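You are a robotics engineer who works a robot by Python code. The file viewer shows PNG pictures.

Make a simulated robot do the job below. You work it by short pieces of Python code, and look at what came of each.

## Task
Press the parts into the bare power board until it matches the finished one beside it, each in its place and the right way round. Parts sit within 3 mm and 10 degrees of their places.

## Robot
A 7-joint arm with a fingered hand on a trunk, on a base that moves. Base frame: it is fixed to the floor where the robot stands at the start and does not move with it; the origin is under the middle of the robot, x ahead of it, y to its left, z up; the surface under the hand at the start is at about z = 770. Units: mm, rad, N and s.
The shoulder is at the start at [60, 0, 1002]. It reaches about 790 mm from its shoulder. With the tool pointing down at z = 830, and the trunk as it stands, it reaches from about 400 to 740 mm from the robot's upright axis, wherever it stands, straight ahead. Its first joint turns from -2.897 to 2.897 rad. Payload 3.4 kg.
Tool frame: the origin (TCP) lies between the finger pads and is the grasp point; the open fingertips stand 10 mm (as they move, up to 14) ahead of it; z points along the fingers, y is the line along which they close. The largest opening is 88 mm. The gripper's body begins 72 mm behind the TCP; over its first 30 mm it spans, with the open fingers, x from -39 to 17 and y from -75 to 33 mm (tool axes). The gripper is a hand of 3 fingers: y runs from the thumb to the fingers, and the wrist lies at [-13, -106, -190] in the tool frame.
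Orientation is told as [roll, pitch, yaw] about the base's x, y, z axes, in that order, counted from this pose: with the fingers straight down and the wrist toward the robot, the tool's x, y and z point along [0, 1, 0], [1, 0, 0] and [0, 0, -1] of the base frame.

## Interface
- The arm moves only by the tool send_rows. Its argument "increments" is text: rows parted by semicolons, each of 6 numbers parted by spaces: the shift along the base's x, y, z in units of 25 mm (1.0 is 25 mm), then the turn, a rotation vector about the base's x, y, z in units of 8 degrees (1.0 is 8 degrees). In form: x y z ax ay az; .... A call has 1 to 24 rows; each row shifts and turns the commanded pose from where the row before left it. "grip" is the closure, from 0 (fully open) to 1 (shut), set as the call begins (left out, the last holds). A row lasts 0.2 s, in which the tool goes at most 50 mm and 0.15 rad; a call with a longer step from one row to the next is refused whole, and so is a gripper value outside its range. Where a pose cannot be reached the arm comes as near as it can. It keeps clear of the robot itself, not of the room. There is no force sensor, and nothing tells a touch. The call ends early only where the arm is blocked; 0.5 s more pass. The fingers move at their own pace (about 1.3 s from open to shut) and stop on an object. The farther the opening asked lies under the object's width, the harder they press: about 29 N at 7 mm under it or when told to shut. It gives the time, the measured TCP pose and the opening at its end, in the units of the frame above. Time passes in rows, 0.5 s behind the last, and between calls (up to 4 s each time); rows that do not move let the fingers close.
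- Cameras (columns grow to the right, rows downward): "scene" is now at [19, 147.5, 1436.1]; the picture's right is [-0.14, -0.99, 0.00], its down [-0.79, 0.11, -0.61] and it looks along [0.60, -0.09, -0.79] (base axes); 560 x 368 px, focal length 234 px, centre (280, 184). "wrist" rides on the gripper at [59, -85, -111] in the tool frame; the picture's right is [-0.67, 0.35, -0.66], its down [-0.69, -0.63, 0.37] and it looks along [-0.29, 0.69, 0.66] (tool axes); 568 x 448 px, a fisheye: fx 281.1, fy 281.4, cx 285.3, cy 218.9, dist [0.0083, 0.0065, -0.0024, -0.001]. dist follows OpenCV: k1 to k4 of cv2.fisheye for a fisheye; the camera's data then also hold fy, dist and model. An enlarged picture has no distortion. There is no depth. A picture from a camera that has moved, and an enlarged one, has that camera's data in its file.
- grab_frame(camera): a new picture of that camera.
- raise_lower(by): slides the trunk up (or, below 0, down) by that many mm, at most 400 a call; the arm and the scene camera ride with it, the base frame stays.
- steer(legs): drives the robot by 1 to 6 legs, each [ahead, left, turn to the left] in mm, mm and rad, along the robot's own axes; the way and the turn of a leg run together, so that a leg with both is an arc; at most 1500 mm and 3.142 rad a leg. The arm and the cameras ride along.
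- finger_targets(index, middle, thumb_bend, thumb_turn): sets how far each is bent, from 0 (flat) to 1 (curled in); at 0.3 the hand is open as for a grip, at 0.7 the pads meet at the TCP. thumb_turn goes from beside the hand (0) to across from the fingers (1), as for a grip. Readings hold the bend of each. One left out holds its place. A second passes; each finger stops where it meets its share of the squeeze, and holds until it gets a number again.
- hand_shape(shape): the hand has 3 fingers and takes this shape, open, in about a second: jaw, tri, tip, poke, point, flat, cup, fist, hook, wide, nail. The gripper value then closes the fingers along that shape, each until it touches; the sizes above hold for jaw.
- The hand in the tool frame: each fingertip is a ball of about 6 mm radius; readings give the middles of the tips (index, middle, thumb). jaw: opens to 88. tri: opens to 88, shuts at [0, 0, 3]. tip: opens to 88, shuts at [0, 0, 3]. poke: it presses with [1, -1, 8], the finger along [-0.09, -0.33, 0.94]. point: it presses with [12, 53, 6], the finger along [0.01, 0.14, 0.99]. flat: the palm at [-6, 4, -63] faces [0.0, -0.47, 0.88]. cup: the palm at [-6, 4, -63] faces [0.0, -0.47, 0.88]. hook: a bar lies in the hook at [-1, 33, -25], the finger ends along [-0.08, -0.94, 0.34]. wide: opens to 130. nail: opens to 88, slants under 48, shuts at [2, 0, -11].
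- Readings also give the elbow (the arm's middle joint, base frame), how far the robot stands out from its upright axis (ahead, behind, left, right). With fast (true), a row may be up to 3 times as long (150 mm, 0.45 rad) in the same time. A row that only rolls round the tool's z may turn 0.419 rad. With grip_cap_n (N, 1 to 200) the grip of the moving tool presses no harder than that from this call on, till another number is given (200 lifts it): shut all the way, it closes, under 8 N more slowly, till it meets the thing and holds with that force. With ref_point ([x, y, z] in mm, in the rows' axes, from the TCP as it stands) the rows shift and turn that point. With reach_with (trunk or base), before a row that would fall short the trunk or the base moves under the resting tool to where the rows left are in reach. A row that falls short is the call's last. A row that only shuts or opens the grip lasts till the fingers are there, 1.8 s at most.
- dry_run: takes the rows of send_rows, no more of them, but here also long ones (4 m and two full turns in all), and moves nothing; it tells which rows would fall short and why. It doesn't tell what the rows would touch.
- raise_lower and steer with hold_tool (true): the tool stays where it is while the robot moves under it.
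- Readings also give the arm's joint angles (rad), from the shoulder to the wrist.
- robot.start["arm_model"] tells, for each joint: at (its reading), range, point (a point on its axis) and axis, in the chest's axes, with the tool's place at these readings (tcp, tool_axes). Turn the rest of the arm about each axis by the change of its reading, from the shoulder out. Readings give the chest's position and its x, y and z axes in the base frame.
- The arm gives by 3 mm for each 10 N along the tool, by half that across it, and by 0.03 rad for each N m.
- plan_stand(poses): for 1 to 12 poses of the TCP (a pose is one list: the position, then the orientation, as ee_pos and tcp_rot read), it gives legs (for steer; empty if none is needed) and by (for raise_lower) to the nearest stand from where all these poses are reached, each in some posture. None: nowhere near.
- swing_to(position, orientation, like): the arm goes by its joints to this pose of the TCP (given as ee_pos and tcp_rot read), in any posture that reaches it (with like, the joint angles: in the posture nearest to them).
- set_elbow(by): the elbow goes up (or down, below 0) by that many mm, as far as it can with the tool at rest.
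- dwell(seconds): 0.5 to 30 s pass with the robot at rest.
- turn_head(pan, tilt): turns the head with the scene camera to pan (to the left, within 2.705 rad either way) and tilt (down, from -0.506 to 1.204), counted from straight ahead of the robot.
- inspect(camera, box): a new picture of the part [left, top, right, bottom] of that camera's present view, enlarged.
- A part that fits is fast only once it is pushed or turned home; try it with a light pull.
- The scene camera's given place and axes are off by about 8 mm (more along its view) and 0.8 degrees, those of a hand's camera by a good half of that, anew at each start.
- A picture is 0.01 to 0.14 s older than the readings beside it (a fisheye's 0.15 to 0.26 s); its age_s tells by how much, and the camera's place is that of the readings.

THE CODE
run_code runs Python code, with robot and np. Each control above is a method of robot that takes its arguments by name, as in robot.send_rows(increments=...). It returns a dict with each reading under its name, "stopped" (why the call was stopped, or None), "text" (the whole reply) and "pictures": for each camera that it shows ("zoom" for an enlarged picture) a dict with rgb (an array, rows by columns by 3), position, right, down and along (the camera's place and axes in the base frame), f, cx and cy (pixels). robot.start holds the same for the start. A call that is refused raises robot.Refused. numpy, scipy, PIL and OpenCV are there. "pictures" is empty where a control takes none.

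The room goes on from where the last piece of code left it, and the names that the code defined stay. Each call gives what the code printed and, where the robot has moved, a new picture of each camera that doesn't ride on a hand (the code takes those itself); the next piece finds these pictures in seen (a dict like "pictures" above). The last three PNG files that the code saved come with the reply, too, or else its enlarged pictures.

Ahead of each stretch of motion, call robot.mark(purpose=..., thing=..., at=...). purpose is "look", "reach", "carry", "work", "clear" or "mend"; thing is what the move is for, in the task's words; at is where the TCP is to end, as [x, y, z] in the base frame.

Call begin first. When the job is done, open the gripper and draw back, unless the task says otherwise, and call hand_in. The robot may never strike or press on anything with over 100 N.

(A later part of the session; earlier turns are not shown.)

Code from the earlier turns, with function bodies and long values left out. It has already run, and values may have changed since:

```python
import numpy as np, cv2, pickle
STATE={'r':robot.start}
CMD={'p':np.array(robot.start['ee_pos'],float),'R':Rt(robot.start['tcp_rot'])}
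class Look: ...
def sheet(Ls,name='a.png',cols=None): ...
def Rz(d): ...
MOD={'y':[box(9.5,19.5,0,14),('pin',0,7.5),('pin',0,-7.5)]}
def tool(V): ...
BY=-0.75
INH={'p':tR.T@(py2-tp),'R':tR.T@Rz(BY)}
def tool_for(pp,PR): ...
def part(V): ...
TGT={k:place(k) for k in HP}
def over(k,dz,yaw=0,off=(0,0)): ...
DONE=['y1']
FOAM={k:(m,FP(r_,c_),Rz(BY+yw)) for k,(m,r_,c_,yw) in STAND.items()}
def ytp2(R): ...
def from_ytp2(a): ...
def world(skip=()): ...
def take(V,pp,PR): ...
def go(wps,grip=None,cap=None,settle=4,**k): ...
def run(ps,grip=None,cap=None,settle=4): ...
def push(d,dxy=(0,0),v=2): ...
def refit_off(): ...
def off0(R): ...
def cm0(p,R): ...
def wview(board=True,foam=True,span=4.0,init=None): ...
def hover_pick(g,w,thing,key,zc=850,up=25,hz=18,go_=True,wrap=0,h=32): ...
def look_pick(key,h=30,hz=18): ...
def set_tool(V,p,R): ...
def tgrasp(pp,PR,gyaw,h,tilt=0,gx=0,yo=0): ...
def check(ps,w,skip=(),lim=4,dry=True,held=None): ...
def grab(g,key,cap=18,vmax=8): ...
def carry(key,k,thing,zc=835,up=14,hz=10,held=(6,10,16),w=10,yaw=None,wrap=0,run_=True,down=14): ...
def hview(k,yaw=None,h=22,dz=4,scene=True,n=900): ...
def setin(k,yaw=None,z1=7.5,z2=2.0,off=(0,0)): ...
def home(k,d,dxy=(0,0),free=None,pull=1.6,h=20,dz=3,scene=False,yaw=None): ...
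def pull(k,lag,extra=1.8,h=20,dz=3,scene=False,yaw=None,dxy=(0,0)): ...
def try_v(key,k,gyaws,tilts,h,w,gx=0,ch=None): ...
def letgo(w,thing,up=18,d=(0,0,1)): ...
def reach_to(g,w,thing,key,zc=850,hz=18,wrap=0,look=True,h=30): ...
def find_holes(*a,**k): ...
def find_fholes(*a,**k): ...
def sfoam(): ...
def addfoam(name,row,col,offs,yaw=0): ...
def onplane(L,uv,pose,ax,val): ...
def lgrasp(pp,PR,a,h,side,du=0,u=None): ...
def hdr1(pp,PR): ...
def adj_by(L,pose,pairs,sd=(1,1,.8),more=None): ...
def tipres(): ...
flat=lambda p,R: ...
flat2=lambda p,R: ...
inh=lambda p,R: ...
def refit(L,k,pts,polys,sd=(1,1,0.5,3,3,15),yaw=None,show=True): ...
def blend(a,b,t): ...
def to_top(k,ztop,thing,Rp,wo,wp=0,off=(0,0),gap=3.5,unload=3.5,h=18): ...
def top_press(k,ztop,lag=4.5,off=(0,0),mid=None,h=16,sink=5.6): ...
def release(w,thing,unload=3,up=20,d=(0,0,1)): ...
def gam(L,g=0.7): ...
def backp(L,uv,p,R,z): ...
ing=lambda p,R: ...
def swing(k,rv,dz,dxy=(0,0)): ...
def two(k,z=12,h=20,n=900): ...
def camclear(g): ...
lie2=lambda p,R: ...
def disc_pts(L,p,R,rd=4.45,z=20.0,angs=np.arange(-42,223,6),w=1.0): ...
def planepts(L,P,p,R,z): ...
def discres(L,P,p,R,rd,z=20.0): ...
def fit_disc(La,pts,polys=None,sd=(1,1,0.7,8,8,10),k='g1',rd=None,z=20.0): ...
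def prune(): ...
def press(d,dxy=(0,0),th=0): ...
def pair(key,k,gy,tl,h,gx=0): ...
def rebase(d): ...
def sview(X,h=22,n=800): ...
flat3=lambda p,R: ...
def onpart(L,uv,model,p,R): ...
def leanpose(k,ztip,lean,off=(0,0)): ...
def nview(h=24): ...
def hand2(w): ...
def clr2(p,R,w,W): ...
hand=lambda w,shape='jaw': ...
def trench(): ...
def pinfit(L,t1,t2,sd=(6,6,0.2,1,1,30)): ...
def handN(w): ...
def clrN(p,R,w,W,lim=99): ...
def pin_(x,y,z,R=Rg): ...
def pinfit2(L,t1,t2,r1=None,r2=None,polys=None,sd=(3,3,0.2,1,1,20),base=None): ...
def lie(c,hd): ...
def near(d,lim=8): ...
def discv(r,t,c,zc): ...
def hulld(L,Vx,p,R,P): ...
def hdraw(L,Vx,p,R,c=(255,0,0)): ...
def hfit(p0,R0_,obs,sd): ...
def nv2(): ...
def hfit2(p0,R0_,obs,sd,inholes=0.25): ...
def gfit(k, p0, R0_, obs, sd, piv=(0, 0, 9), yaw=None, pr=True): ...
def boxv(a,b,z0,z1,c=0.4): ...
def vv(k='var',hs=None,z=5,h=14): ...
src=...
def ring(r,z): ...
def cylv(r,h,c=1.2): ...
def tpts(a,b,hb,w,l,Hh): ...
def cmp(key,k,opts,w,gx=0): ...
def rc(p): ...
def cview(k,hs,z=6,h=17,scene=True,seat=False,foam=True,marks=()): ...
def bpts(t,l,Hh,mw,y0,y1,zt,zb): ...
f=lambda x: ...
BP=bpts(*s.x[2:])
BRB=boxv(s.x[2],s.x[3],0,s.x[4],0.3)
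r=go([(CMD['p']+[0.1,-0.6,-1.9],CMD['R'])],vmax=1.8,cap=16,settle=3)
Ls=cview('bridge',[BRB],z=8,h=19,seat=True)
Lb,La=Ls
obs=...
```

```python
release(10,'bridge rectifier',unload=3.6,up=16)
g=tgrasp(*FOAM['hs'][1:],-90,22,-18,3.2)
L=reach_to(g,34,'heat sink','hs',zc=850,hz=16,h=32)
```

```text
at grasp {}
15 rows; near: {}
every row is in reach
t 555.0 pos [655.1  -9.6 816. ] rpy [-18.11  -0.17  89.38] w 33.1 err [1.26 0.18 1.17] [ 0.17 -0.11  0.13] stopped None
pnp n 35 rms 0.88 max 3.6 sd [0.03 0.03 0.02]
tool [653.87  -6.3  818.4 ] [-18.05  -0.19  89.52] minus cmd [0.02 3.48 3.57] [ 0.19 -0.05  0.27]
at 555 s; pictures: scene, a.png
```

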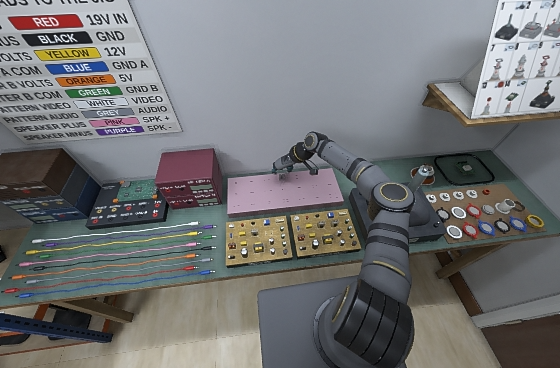

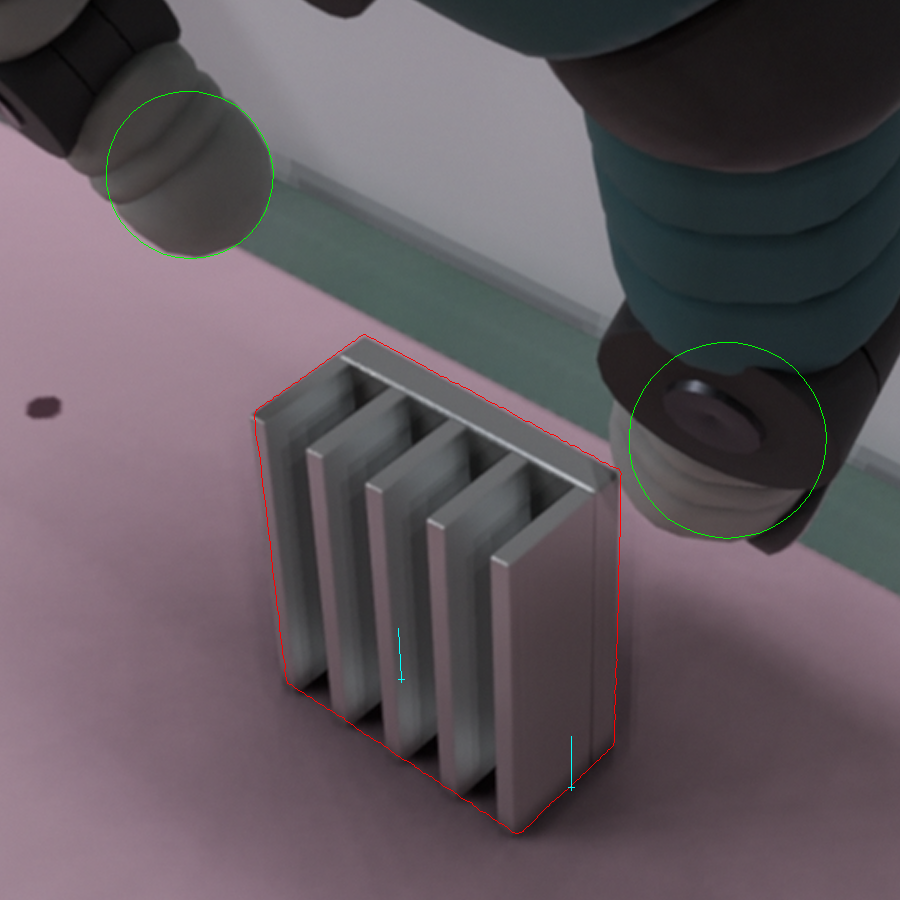

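```python
print(L.V.tips)
Lg=grab(g,'hs',cap=21)
V=Lg.V; print('pinch in part',[INH['R'].T@(V.tips[i]-INH['p']) for i in (0,2)]); tips0=V.tips.copy()
print(carry('hs','hs2','heat sink',held=(10,12,28),w=20,up=16,zc=855,hz=10,down=26,run_=False))
```

```text
[[  0.1  22.7   3.2]
 [ -6.3  -3.  -39.7]
 [ -0.4 -24.4   3.2]]
t 556.3 pos [654.2 -10.3 799.9] rpy [-18.05   0.46  88.92] w 33.1 err [1.02 1.53 1.83] [-0.27 -0.09 -0.05] stopped None
t 558.5 pos [654.3 -10.2 799.7] rpy [-18.05   0.46  88.92] w 18.3 err [1.12 1.63 1.63] [-0.27 -0.09 -0.05] stopped None
[[0.1, 15.9, 3.3], [-7.1, -3.9, -47.6], [-0.7, -13.4, 2.0]] [0.61, 1.0, 0.62, 1.0]
pnp n 33 rms 0.89 max 2.8 sd [0.03 0.03 0.01]
tool [653.34  -7.78 802.19] [-17.96   0.34  89.01] minus cmd [0.16 4.04 4.12] [-0.16 -0.    0.04]
in hand [ 4.33 -0.39 25.2 ]
pinch in part [array([  2.66, -16.44,  22.04]), array([ 2.42, 12.85, 23.7 ])]
seat [425.67  70.18 797.28] [-90.99   0.34 -17.96] {}
28 rows; near: {'held-foam': (0, -0.8)}
every row is in reach
False
at 559 s; pictures: scene, c.png
```

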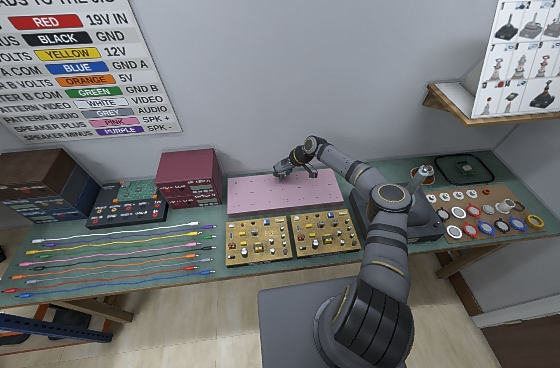

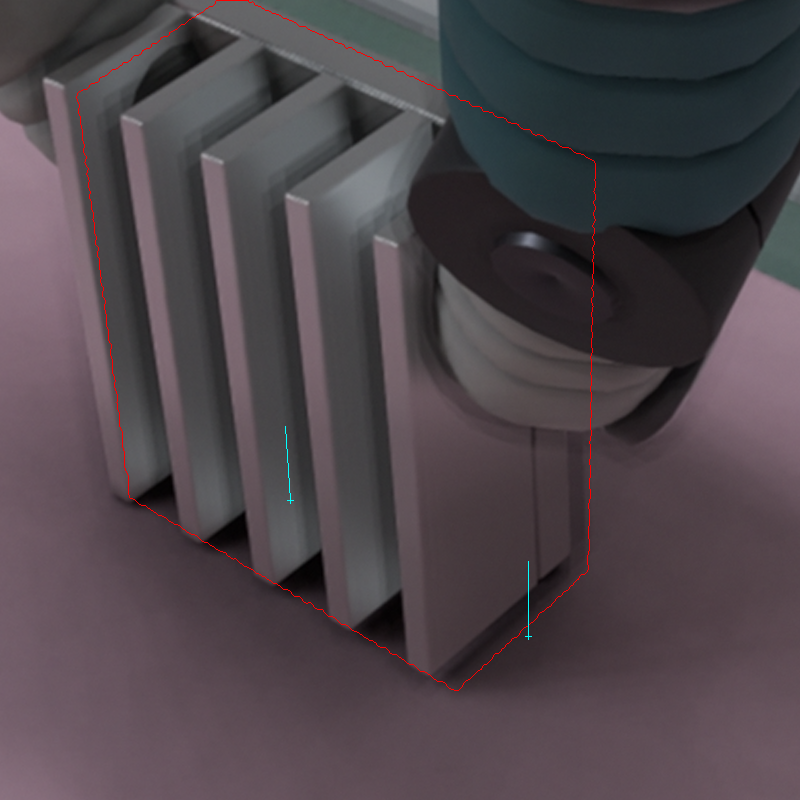

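```python
INH['p']=INH['p']+[0,1.5,0]
HV=boxv(11.5,24,0,28,0.05)+[4.25,0,0]; HP=np.array([[10,12,28],[10,12,0],[10,-12,28],[10,-12,0],[-1.5,12,0],[-1.5,-12,28]],float)
if carry('hs','hs2','heat sink',held=(10,12,28),w=20,up=16,zc=855,hz=10,down=26):
    Ls=cview('hs2',[HV],z=10,h=25,marks=HP)
```

```text
seat [425.7   71.68 797.29] [-90.99   0.34 -17.96] {}
28 rows; near: {'held-foam': (0, -0.8)}
every row is in reach
t 565.8 pos [428.4  73.  807. ] rpy [-18.22   0.46 -90.7 ] w 18.7 err [1.57 2.95 2.52] [0.12 0.26 0.29] stopped None
[[0.1, 15.8, 3.1], [-7.0, -2.0, -49.0], [-1.3, -14.4, 1.8]]
pnp n 32 rms 0.64 max 2.6 sd [0.04 0.03 0.03]
tool [425.89  74.65 809.19] [-18.23   0.28 -90.63] minus cmd [-0.94  4.6   4.71] [-0.06  0.27  0.36]
part-target [ 0.07  2.92 11.92] tips [0.05 2.92 5.92] rot [-0.06  0.27  0.36]
pnp n 17 rms 0.26 max 0.8 sd [1.02 1.14 0.48]
at 566 s; pictures: scene, a.png
```

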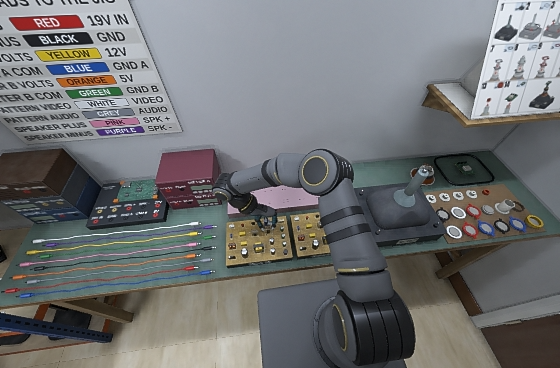

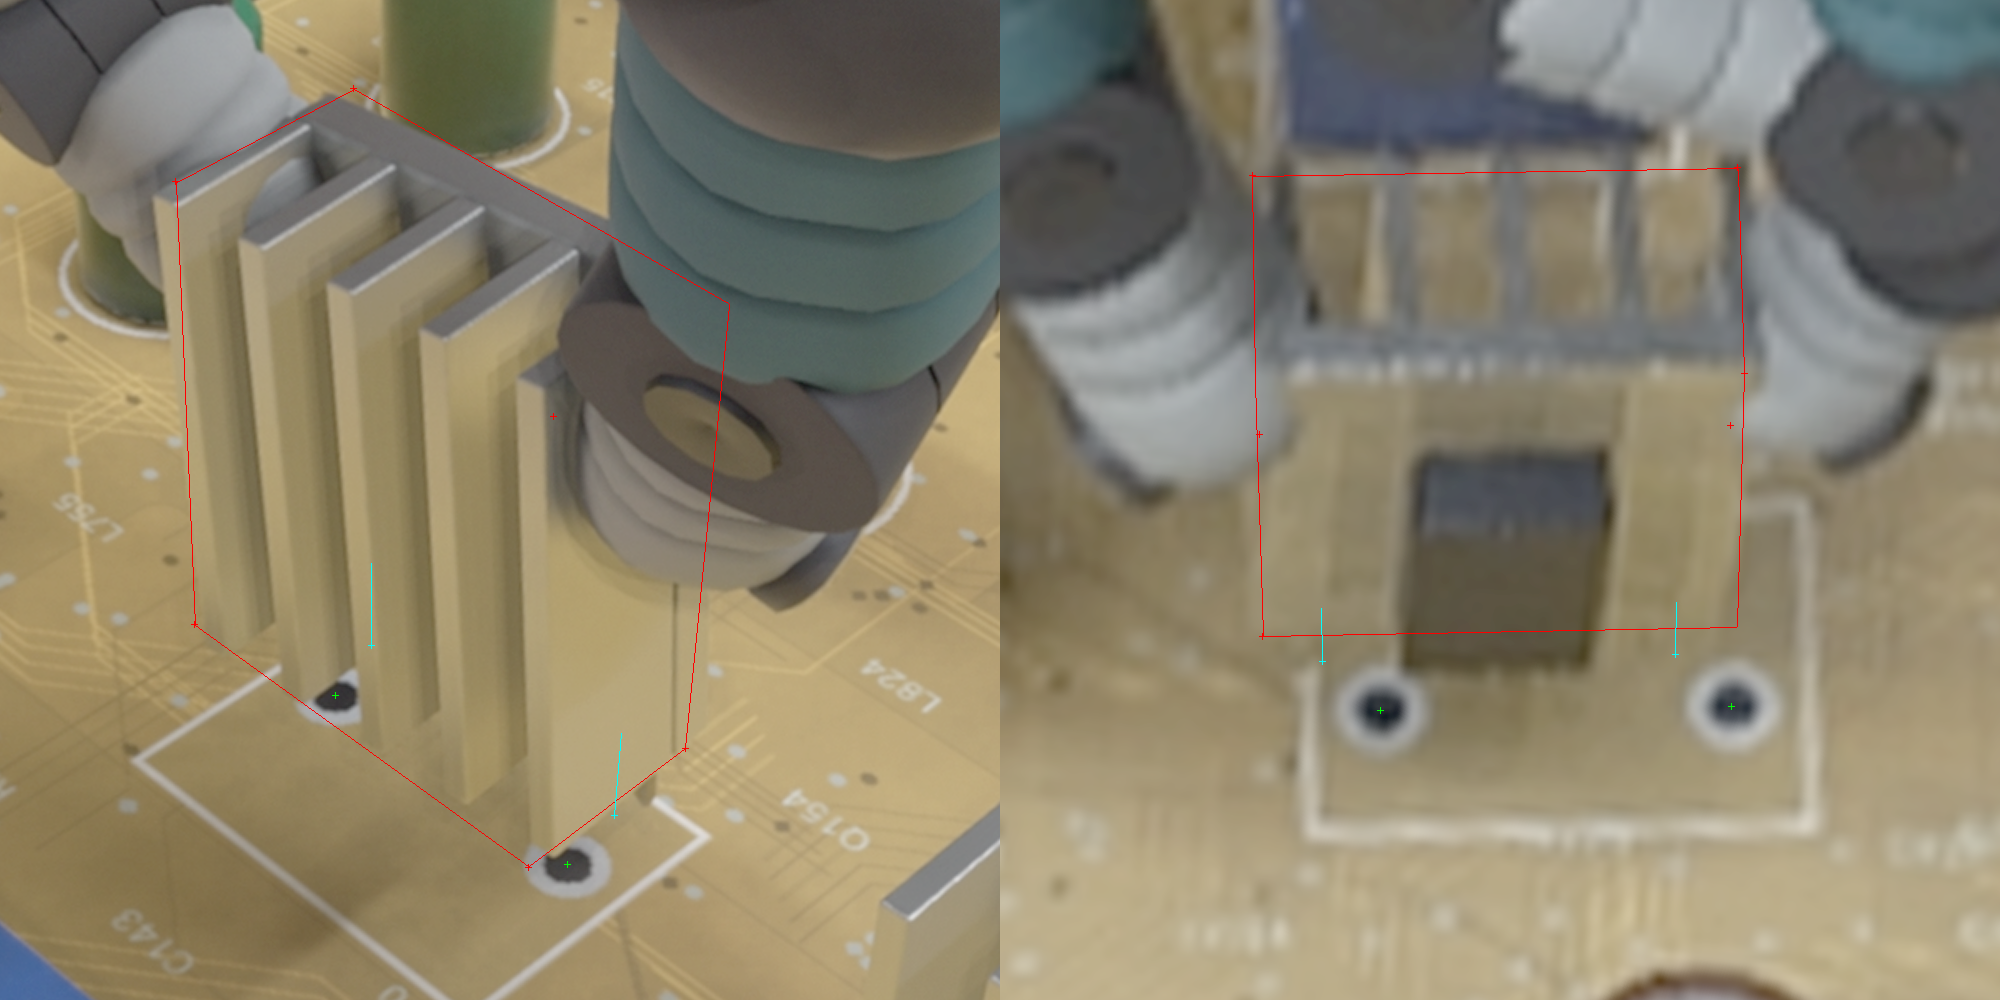

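```python
Lb,La=Ls; V=Lb.V; pp,PR=part(V)
obs=[(Lb,3,[(HP[2],(155,199)),(HP[0],(545,391)),(HP[1],(555,857)),(HP[5],(330,94)),((0,9,-6),(645,803)),((1.5,12,0),(674,754))],[],[(HP[2],HP[3],[(172,330)]),(HP[5],(-1.5,12,28),[(600,217)])]),
     (La,8,[((-6,5,20),(420,535)),((-6,-5,20),(608,531))],[],[(HP[5],(-1.5,12,28),[(300,378),(700,368)])])]
q=gfit('hs2',pp,PR,obs,(1.5,1.5,1.5,8,8,8),piv=(2.5,0,22)); take(V,*q)
print('pinch in part',[INH['R'].T@(V.tips[i]-INH['p']) for i in (0,2)])
gs=tool_for(TGT['hs2'],Rz(BY)); print(ytp2(gs[1]),near(clr2(*gs,18,world()),12),near(clr2(*gs,27,world()),12))
for X in (Lb,La): hdraw(X,HV,*q,c=(0,255,255)); X.dot([q[0]+q[1]@np.array(x,float) for x in list(HP)+[(0,9,-6),(0,-9,-6)]],(0,0,255))
sheet([Lb,La])
```

```text
[ 0.3 -1.1 -0.3  0.4  1.7 -0.7 -0.7 -0.4  0.1 -0.2 -0.7  2.  -0.3  0.4 -0.1 -0.3  1.6 -0.3  0.1 -0.1  0.  -0.5  0.1  0.5  0.2  0.3] sd [0.12 0.12 0.14 0.28 0.28 0.34]
x [ 0.   -0.69  0.16  3.73  1.71  2.06] base [-0.6   3.55 12.21] tips [-0.82  3.93  6.23] rot [3.66 1.97 2.43]
in hand [ 3.59  0.48 25.14]
pinch in part [array([  2.19, -14.11,  22.99]), array([ 2.46, 16.15, 22.87])]
[-93.12  -3.32 -16.14] {'Bhs1': 5.8} {'Bhs1': 2.4}
at 566 s; pictures: a.png
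```

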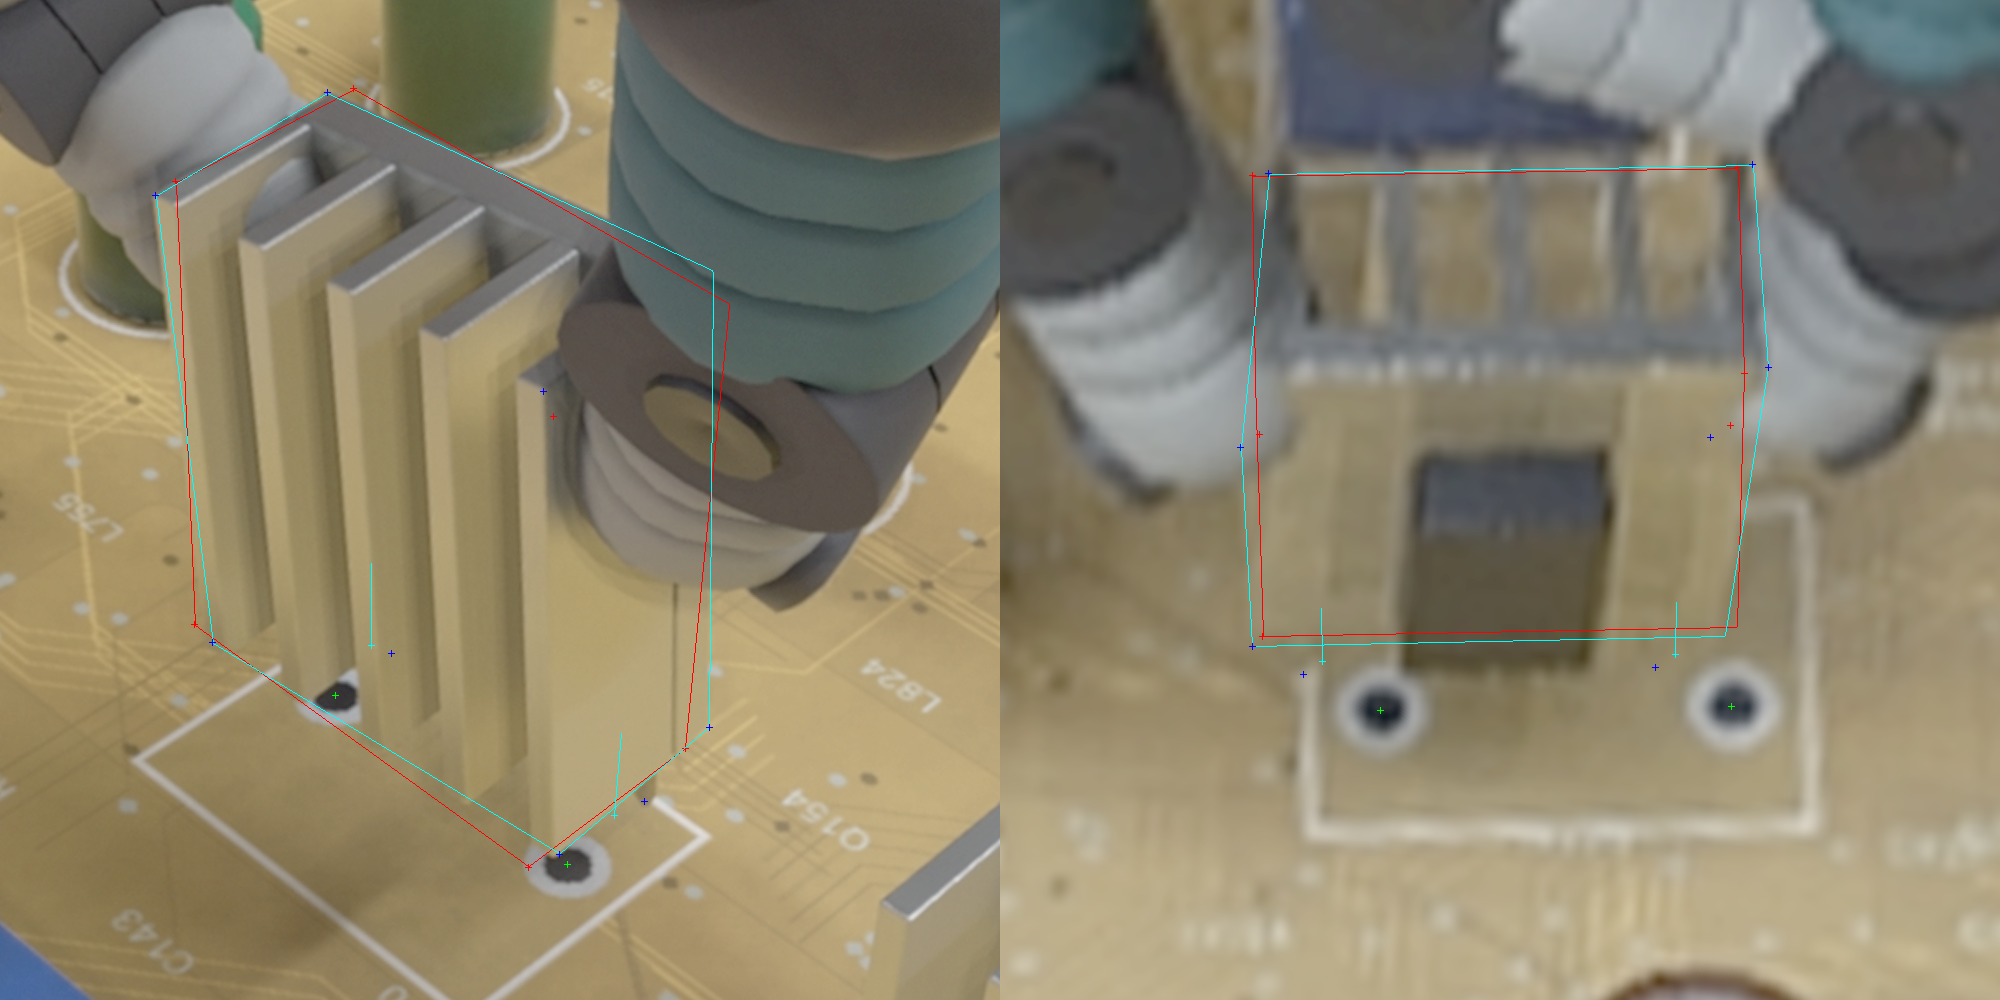

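```python
r=go([over('hs2',7.9)],vmax=3,wmax=0.05); print(r['fingertips'])
Ls=cview('hs2',[HV],z=9,h=24,marks=list(HP)+[np.array([1.5,12,0]),np.array([-6,5,20]),np.array([-6,-5,20])])
```

```text
t 567.5 pos [427.2  70.6 803.3] rpy [-15.99  -3.09 -93.22] w 19.4 err [0.59 2.67 3.06] [0.15 0.1  0.26] stopped None
[[0.1, 15.8, 3.1], [-7.0, -2.0, -49.0], [2.1, -13.7, 2.4]]
pnp n 32 rms 0.78 max 4.1 sd [0.04 0.03 0.03]
tool [425.19  72.65 804.92] [-15.98  -3.22 -93.28] minus cmd [-1.42  4.72  4.69] [0.03 0.11 0.21]
part-target [-0.41  0.17  7.86] tips [-0.4   0.18  1.86] rot [ 0.09 -0.16 -0.15]
pnp n 13 rms 0.27 max 0.7 sd [1.16 1.22 0.62]
at 568 s; pictures: scene, a.png
```

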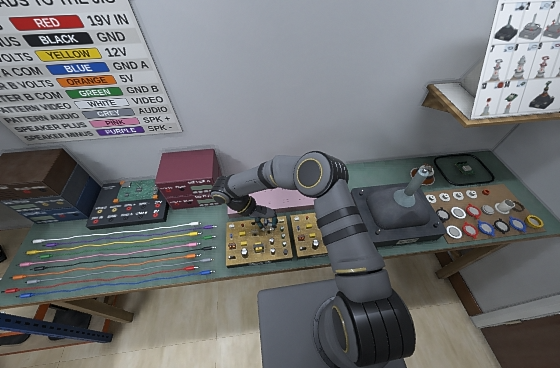

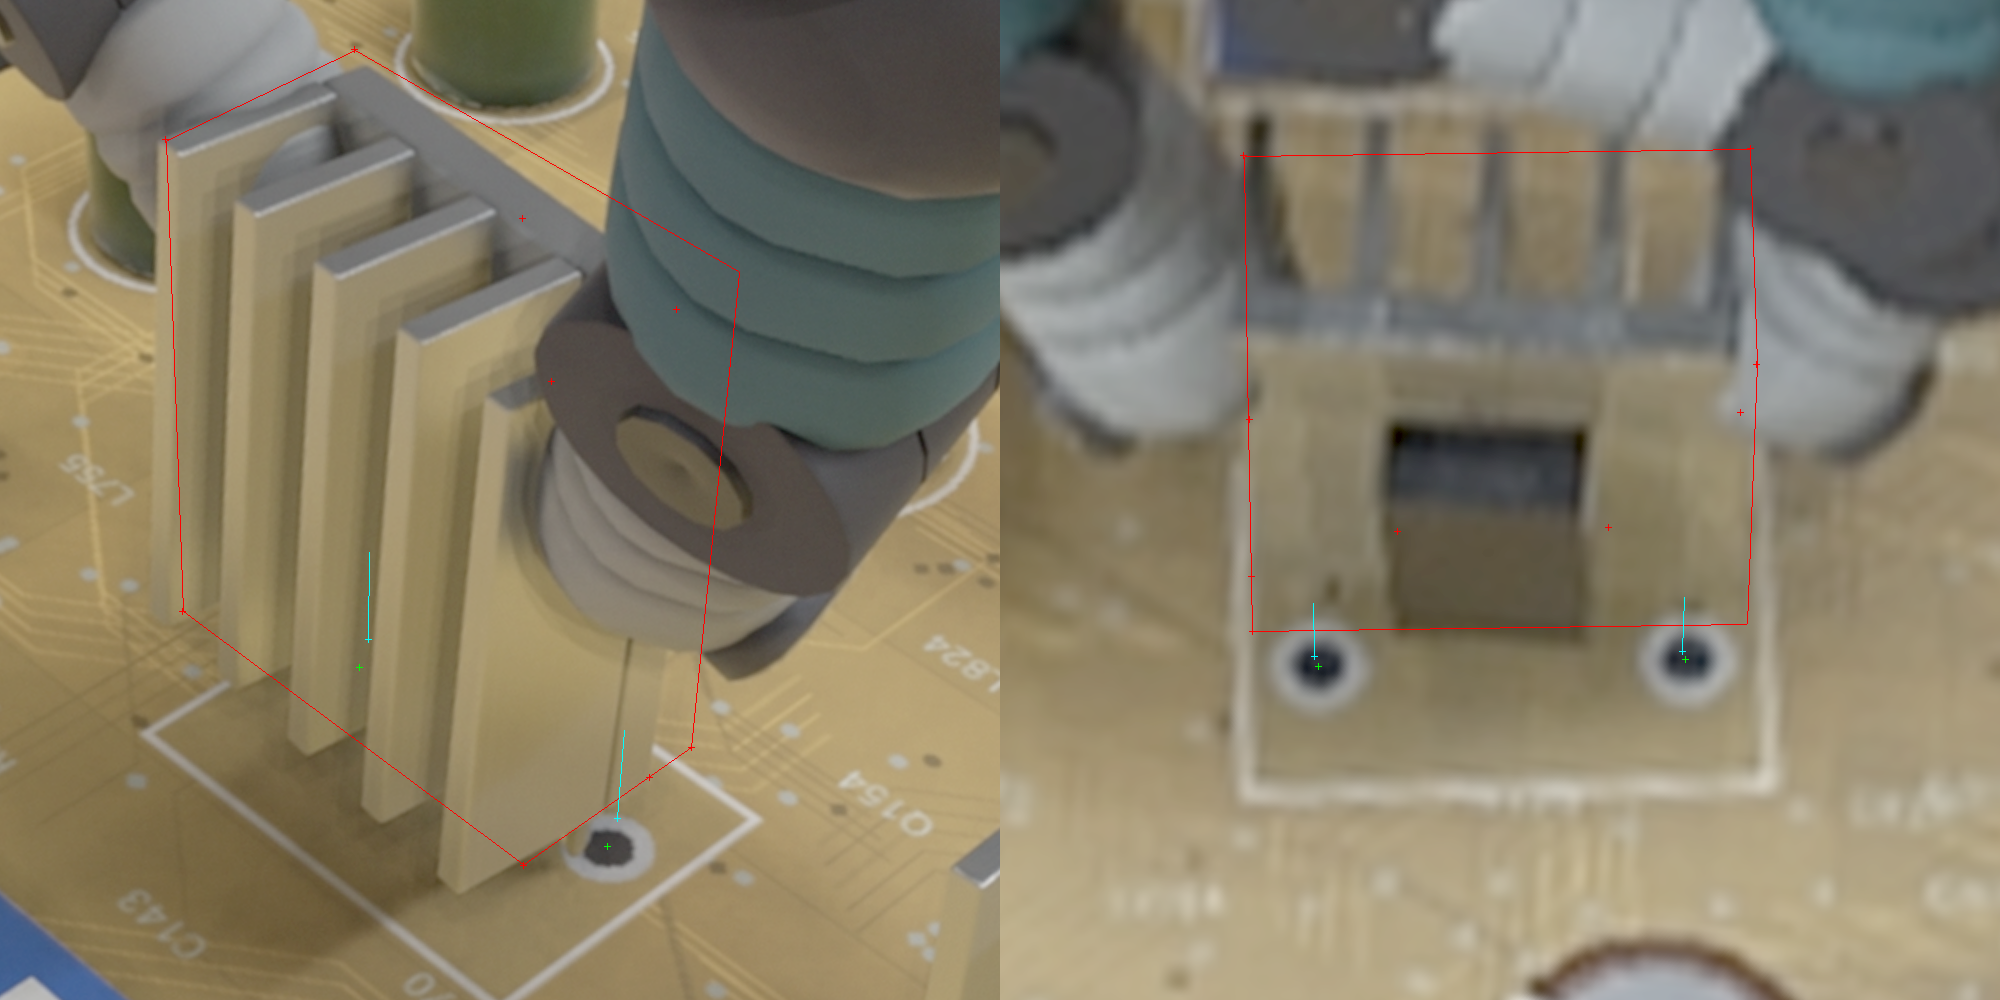

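```python
robot.mark(purpose='mend',thing='heat sink: let the grip settle',at=list(tool(Ls[0].V)[0]+[0,0,1]))
r=go([(CMD['p']+[0,0,1.2],CMD['R'])],vmax=2,cap=8,settle=9); print(r['fingertips'])
ims=[]
V=wview(span=6); X=Look(V,TGT['hs2']+[3,0,17],h=25,n=1000); X.im=gam(X,0.7); ims.append(X)
r=robot.dwell(seconds=1.0); STATE['r']=r; print(r['fingertips'])
V=wview(span=6); X=Look(V,TGT['hs2']+[3,0,17],h=25,n=1000); X.im=gam(X,0.7); ims.append(X)
sheet(ims); Lb=X
La=sview(TGT['hs2']+[0,0,20],24,1000); La.im=gam(La,0.7); La.im.save('b.png')
```

```text
t 570.0 pos [427.1  70.4 803.8] rpy [-15.99  -3.09 -93.22] w 19.1 err [0.49 2.47 2.36] [0.15 0.1  0.26] stopped None
[[-0.4, 15.9, 3.0], [-7.0, -2.0, -49.0], [-0.6, -16.0, 2.5]]
pnp n 32 rms 0.82 max 3.7 sd [0.04 0.03 0.03]
tool [425.07  72.36 805.45] [-15.98  -3.21 -93.26] minus cmd [-1.54  4.42  4.02] [0.04 0.1  0.22]
[[-0.4, 15.9, 3.0], [-7.0, -2.0, -49.0], [-0.6, -16.0, 2.5]]
pnp n 32 rms 0.71 max 3.8 sd [0.04 0.03 0.03]
tool [425.07  72.36 805.46] [-15.98  -3.21 -93.26] minus cmd [-1.54  4.43  4.02] [0.04 0.1  0.22]
pnp n 13 rms 0.27 max 0.7 sd [1.16 1.22 0.62]
at 571 s; pictures: scene, a.png, b.png
```

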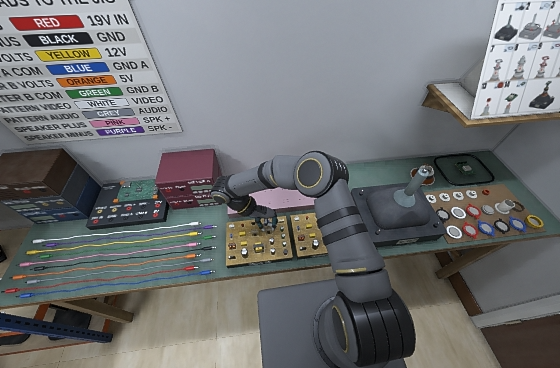

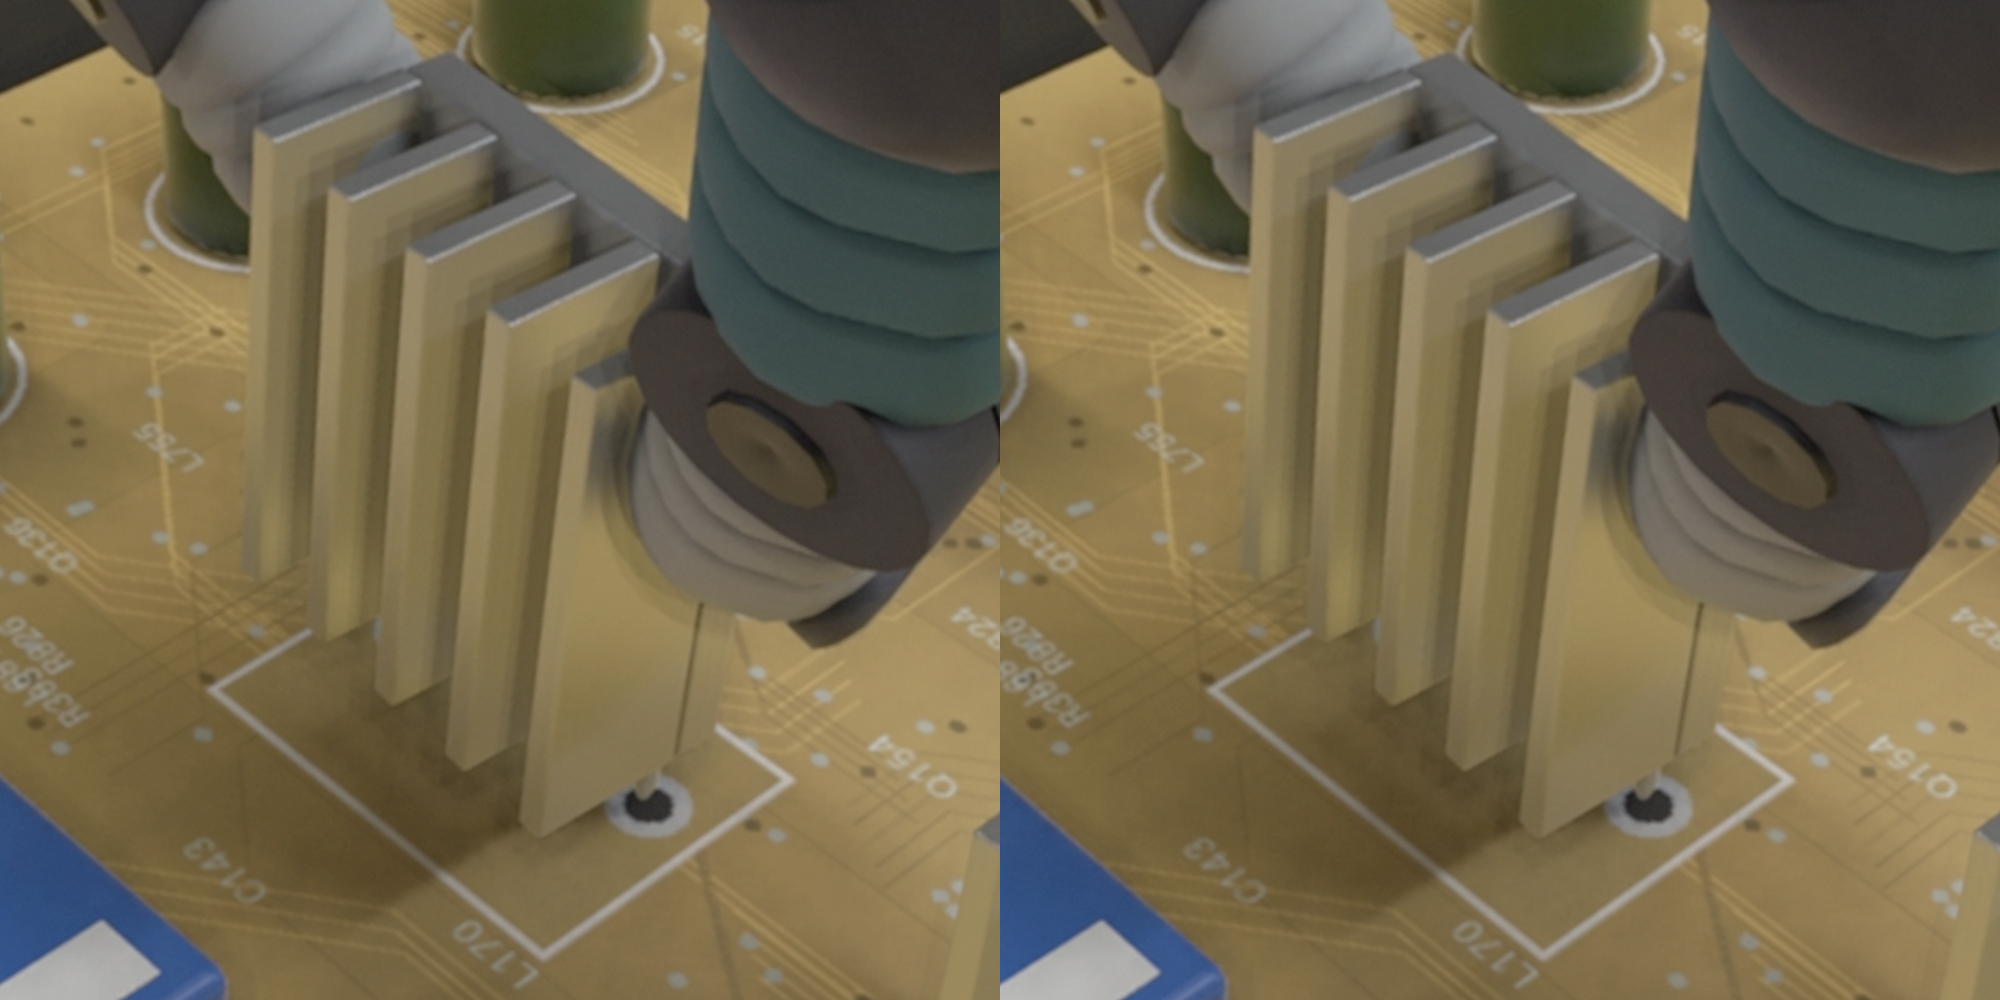

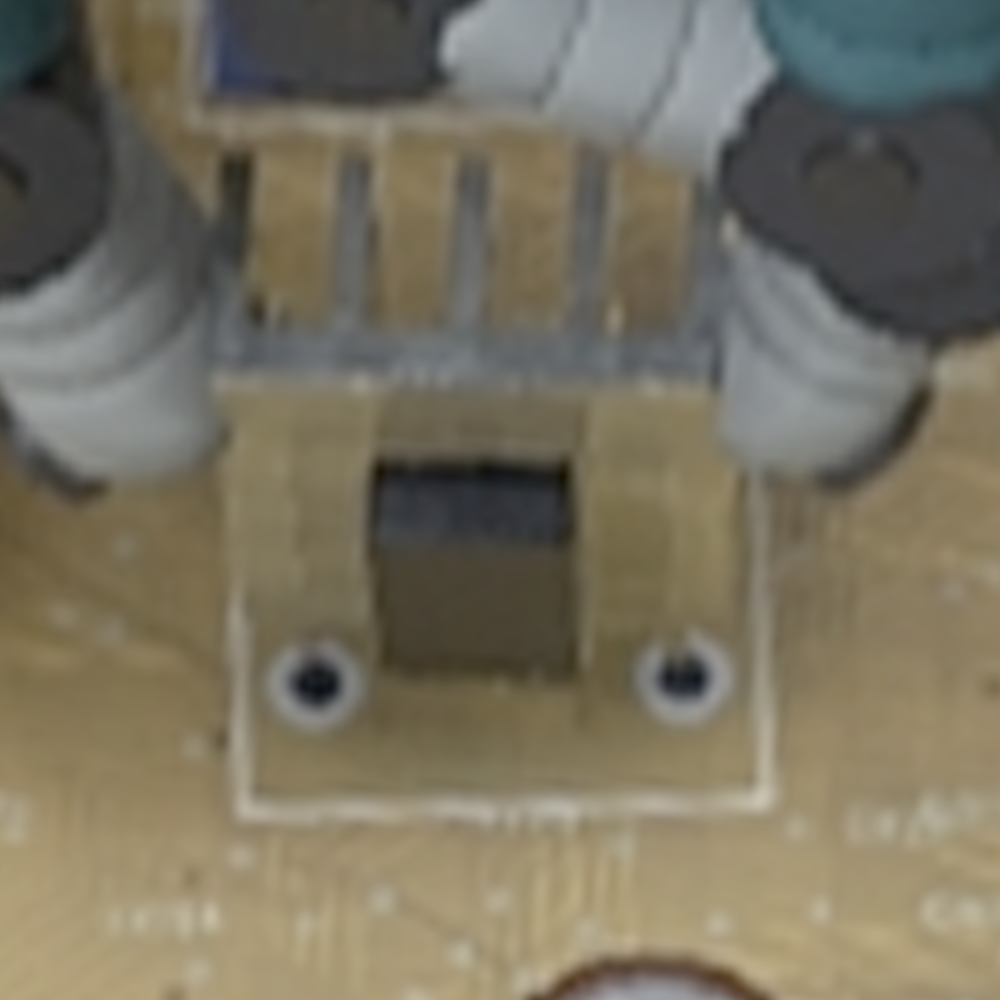

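```python
V=Lb.V; pp,PR=part(V)
obs=[(Lb,3,[(HP[2],(254,127)),(HP[0],(592,391)),(HP[1],(540,838)),(HP[5],(452,54)),(HP[3],(243,568)),((0,9,-6),(641,799)),((1.5,12,0),(677,756))],[],[(HP[5],(-1.5,12,28),[(685,222)])]),
     (La,8,[((-6,5,20),(372,542)),((-6,-5,20),(574,548))],[],[(HP[5],(-1.5,12,28),[(260,385),(660,393)])])]
q=gfit('hs2',pp,PR,obs,(1.5,1.5,1.5,8,8,8),piv=(2.5,0,22)); take(V,*q)
gs=tool_for(TGT['hs2'],Rz(BY)); print(ytp2(gs[1]),near(clr2(*gs,18,world()),12),near(clr2(*gs,27,world()),12))
r=go([over('hs2',7.7)],vmax=3,wmax=0.05); print(r['fingertips'])
Ls=cview('hs2',[HV],z=9,h=24,marks=list(HP)+[np.array([1.5,12,0]),np.array([-6,5,20]),np.array([-6,-5,20])])
```

```text
[ 0.8 -0.2  0.5 -0.3  0.9 -0.2 -2.  -1.   1.6 -0.3  0.2 -0.6 -1.9  2.2  0.3 -0.6  0.3  0.5  0.3  0.4 -0.   0.3  0.7 -0.5 -0.2 -0.1 -0.5] sd [0.12 0.12 0.13 0.25 0.25 0.31]
x [ 0.38  1.11 -0.81 -1.87 -0.77 -3.72] base [0.13 0.43 7.56] tips [0.22 0.24 1.56] rot [-1.77 -0.94 -3.85]
in hand [ 4.42 -0.14 25.74]
[-89.37  -1.46 -16.96] {'Bhs1': 7.8} {'Bhs1': 4.4}
t 572.5 pos [428.6  69.2 804. ] rpy [-16.67  -1.66 -89.61] w 19.1 err [1.75 2.28 2.45] [-0.16 -0.19 -0.01] stopped None
[[-0.4, 15.9, 3.0], [-7.0, -2.0, -49.0], [-0.6, -16.0, 2.5]]
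pnp n 32 rms 0.60 max 2.9 sd [0.04 0.03 0.03]
tool [425.85  71.57 805.71] [-16.72  -1.81 -89.5 ] minus cmd [-1.    4.66  4.16] [-0.31 -0.14  0.1 ]
part-target [0.65 0.08 7.83] tips [0.68 0.04 1.83] rot [-0.35 -0.25 -0.12]
pnp n 14 rms 0.26 max 0.7 sd [1.16 1.21 0.62]
at 573 s; pictures: scene, a.png
```

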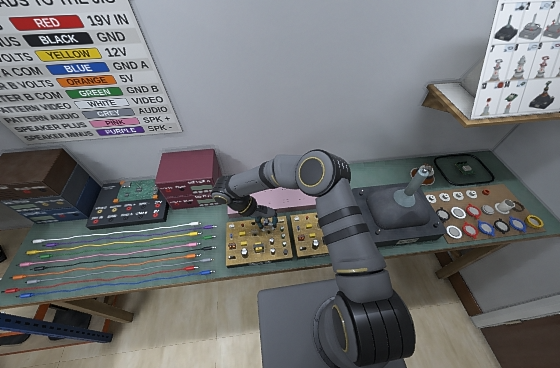

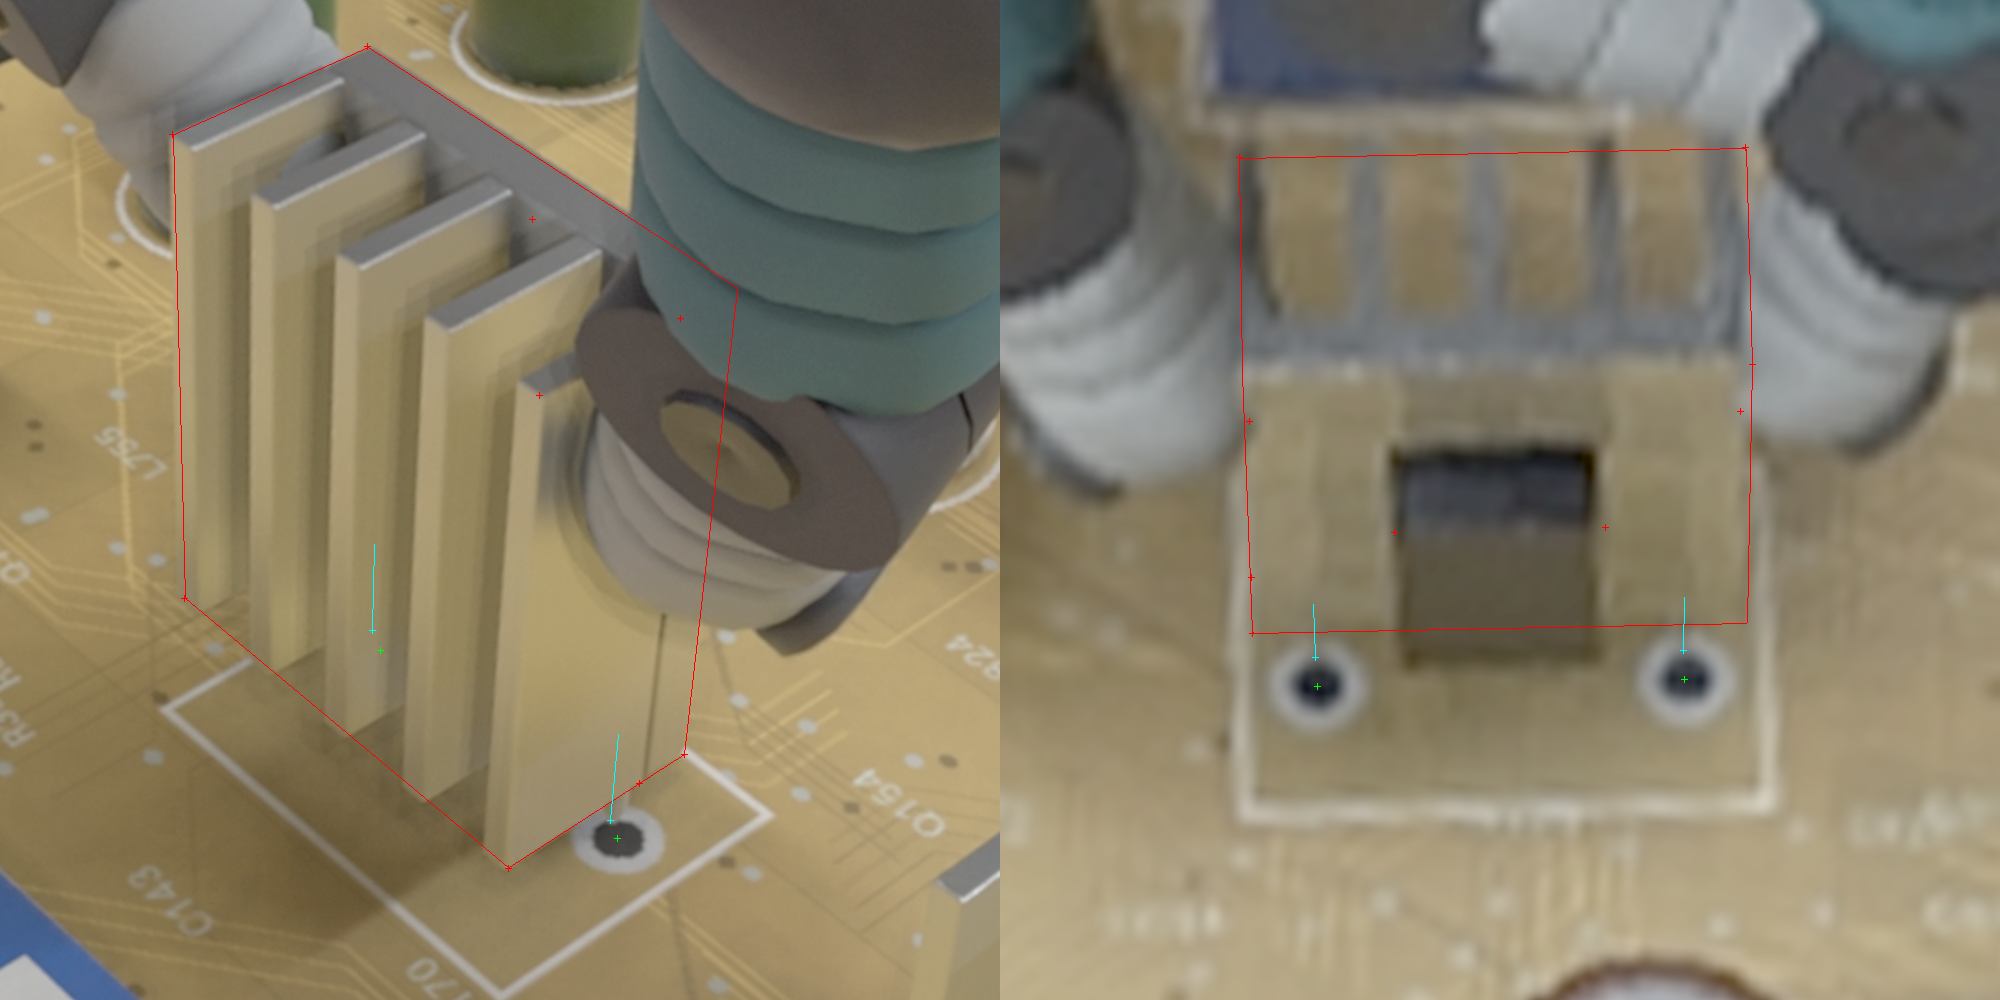

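```python
robot.mark(purpose='work',thing='heat sink',at=list(tool_for(TGT['hs2'],Rz(BY))[0]))
setin('hs2',z1=6.8,z2=3.0,off=(0.15,-0.1))
Ls=cview('hs2',[HV],z=13,h=25,seat=True)
```

```text
t 574.7 pos [427.4  69.7 799.3] rpy [-17.19  -1.26 -89.61] w 19.2 err [0.94 3.11 2.58] [-0.11  0.09 -0.14] stopped None
[[-0.4, 15.9, 3.0], [-7.0, -2.0, -49.0], [-0.6, -16.0, 2.5]]
pnp n 32 rms 0.83 max 4.2 sd [0.04 0.03 0.03]
tool [425.37  70.68 801.92] [-17.13  -1.3  -89.51] minus cmd [-1.09  4.09  5.2 ] [-0.14  0.03 -0.04]
part-target [-0.01 -0.58  4.05] tips [-0.03 -0.57 -1.95] rot [ 0.16  0.17 -0.15]
pnp n 14 rms 0.22 max 0.6 sd [1.16 1.21 0.61]
at 575 s; pictures: scene, a.png
```

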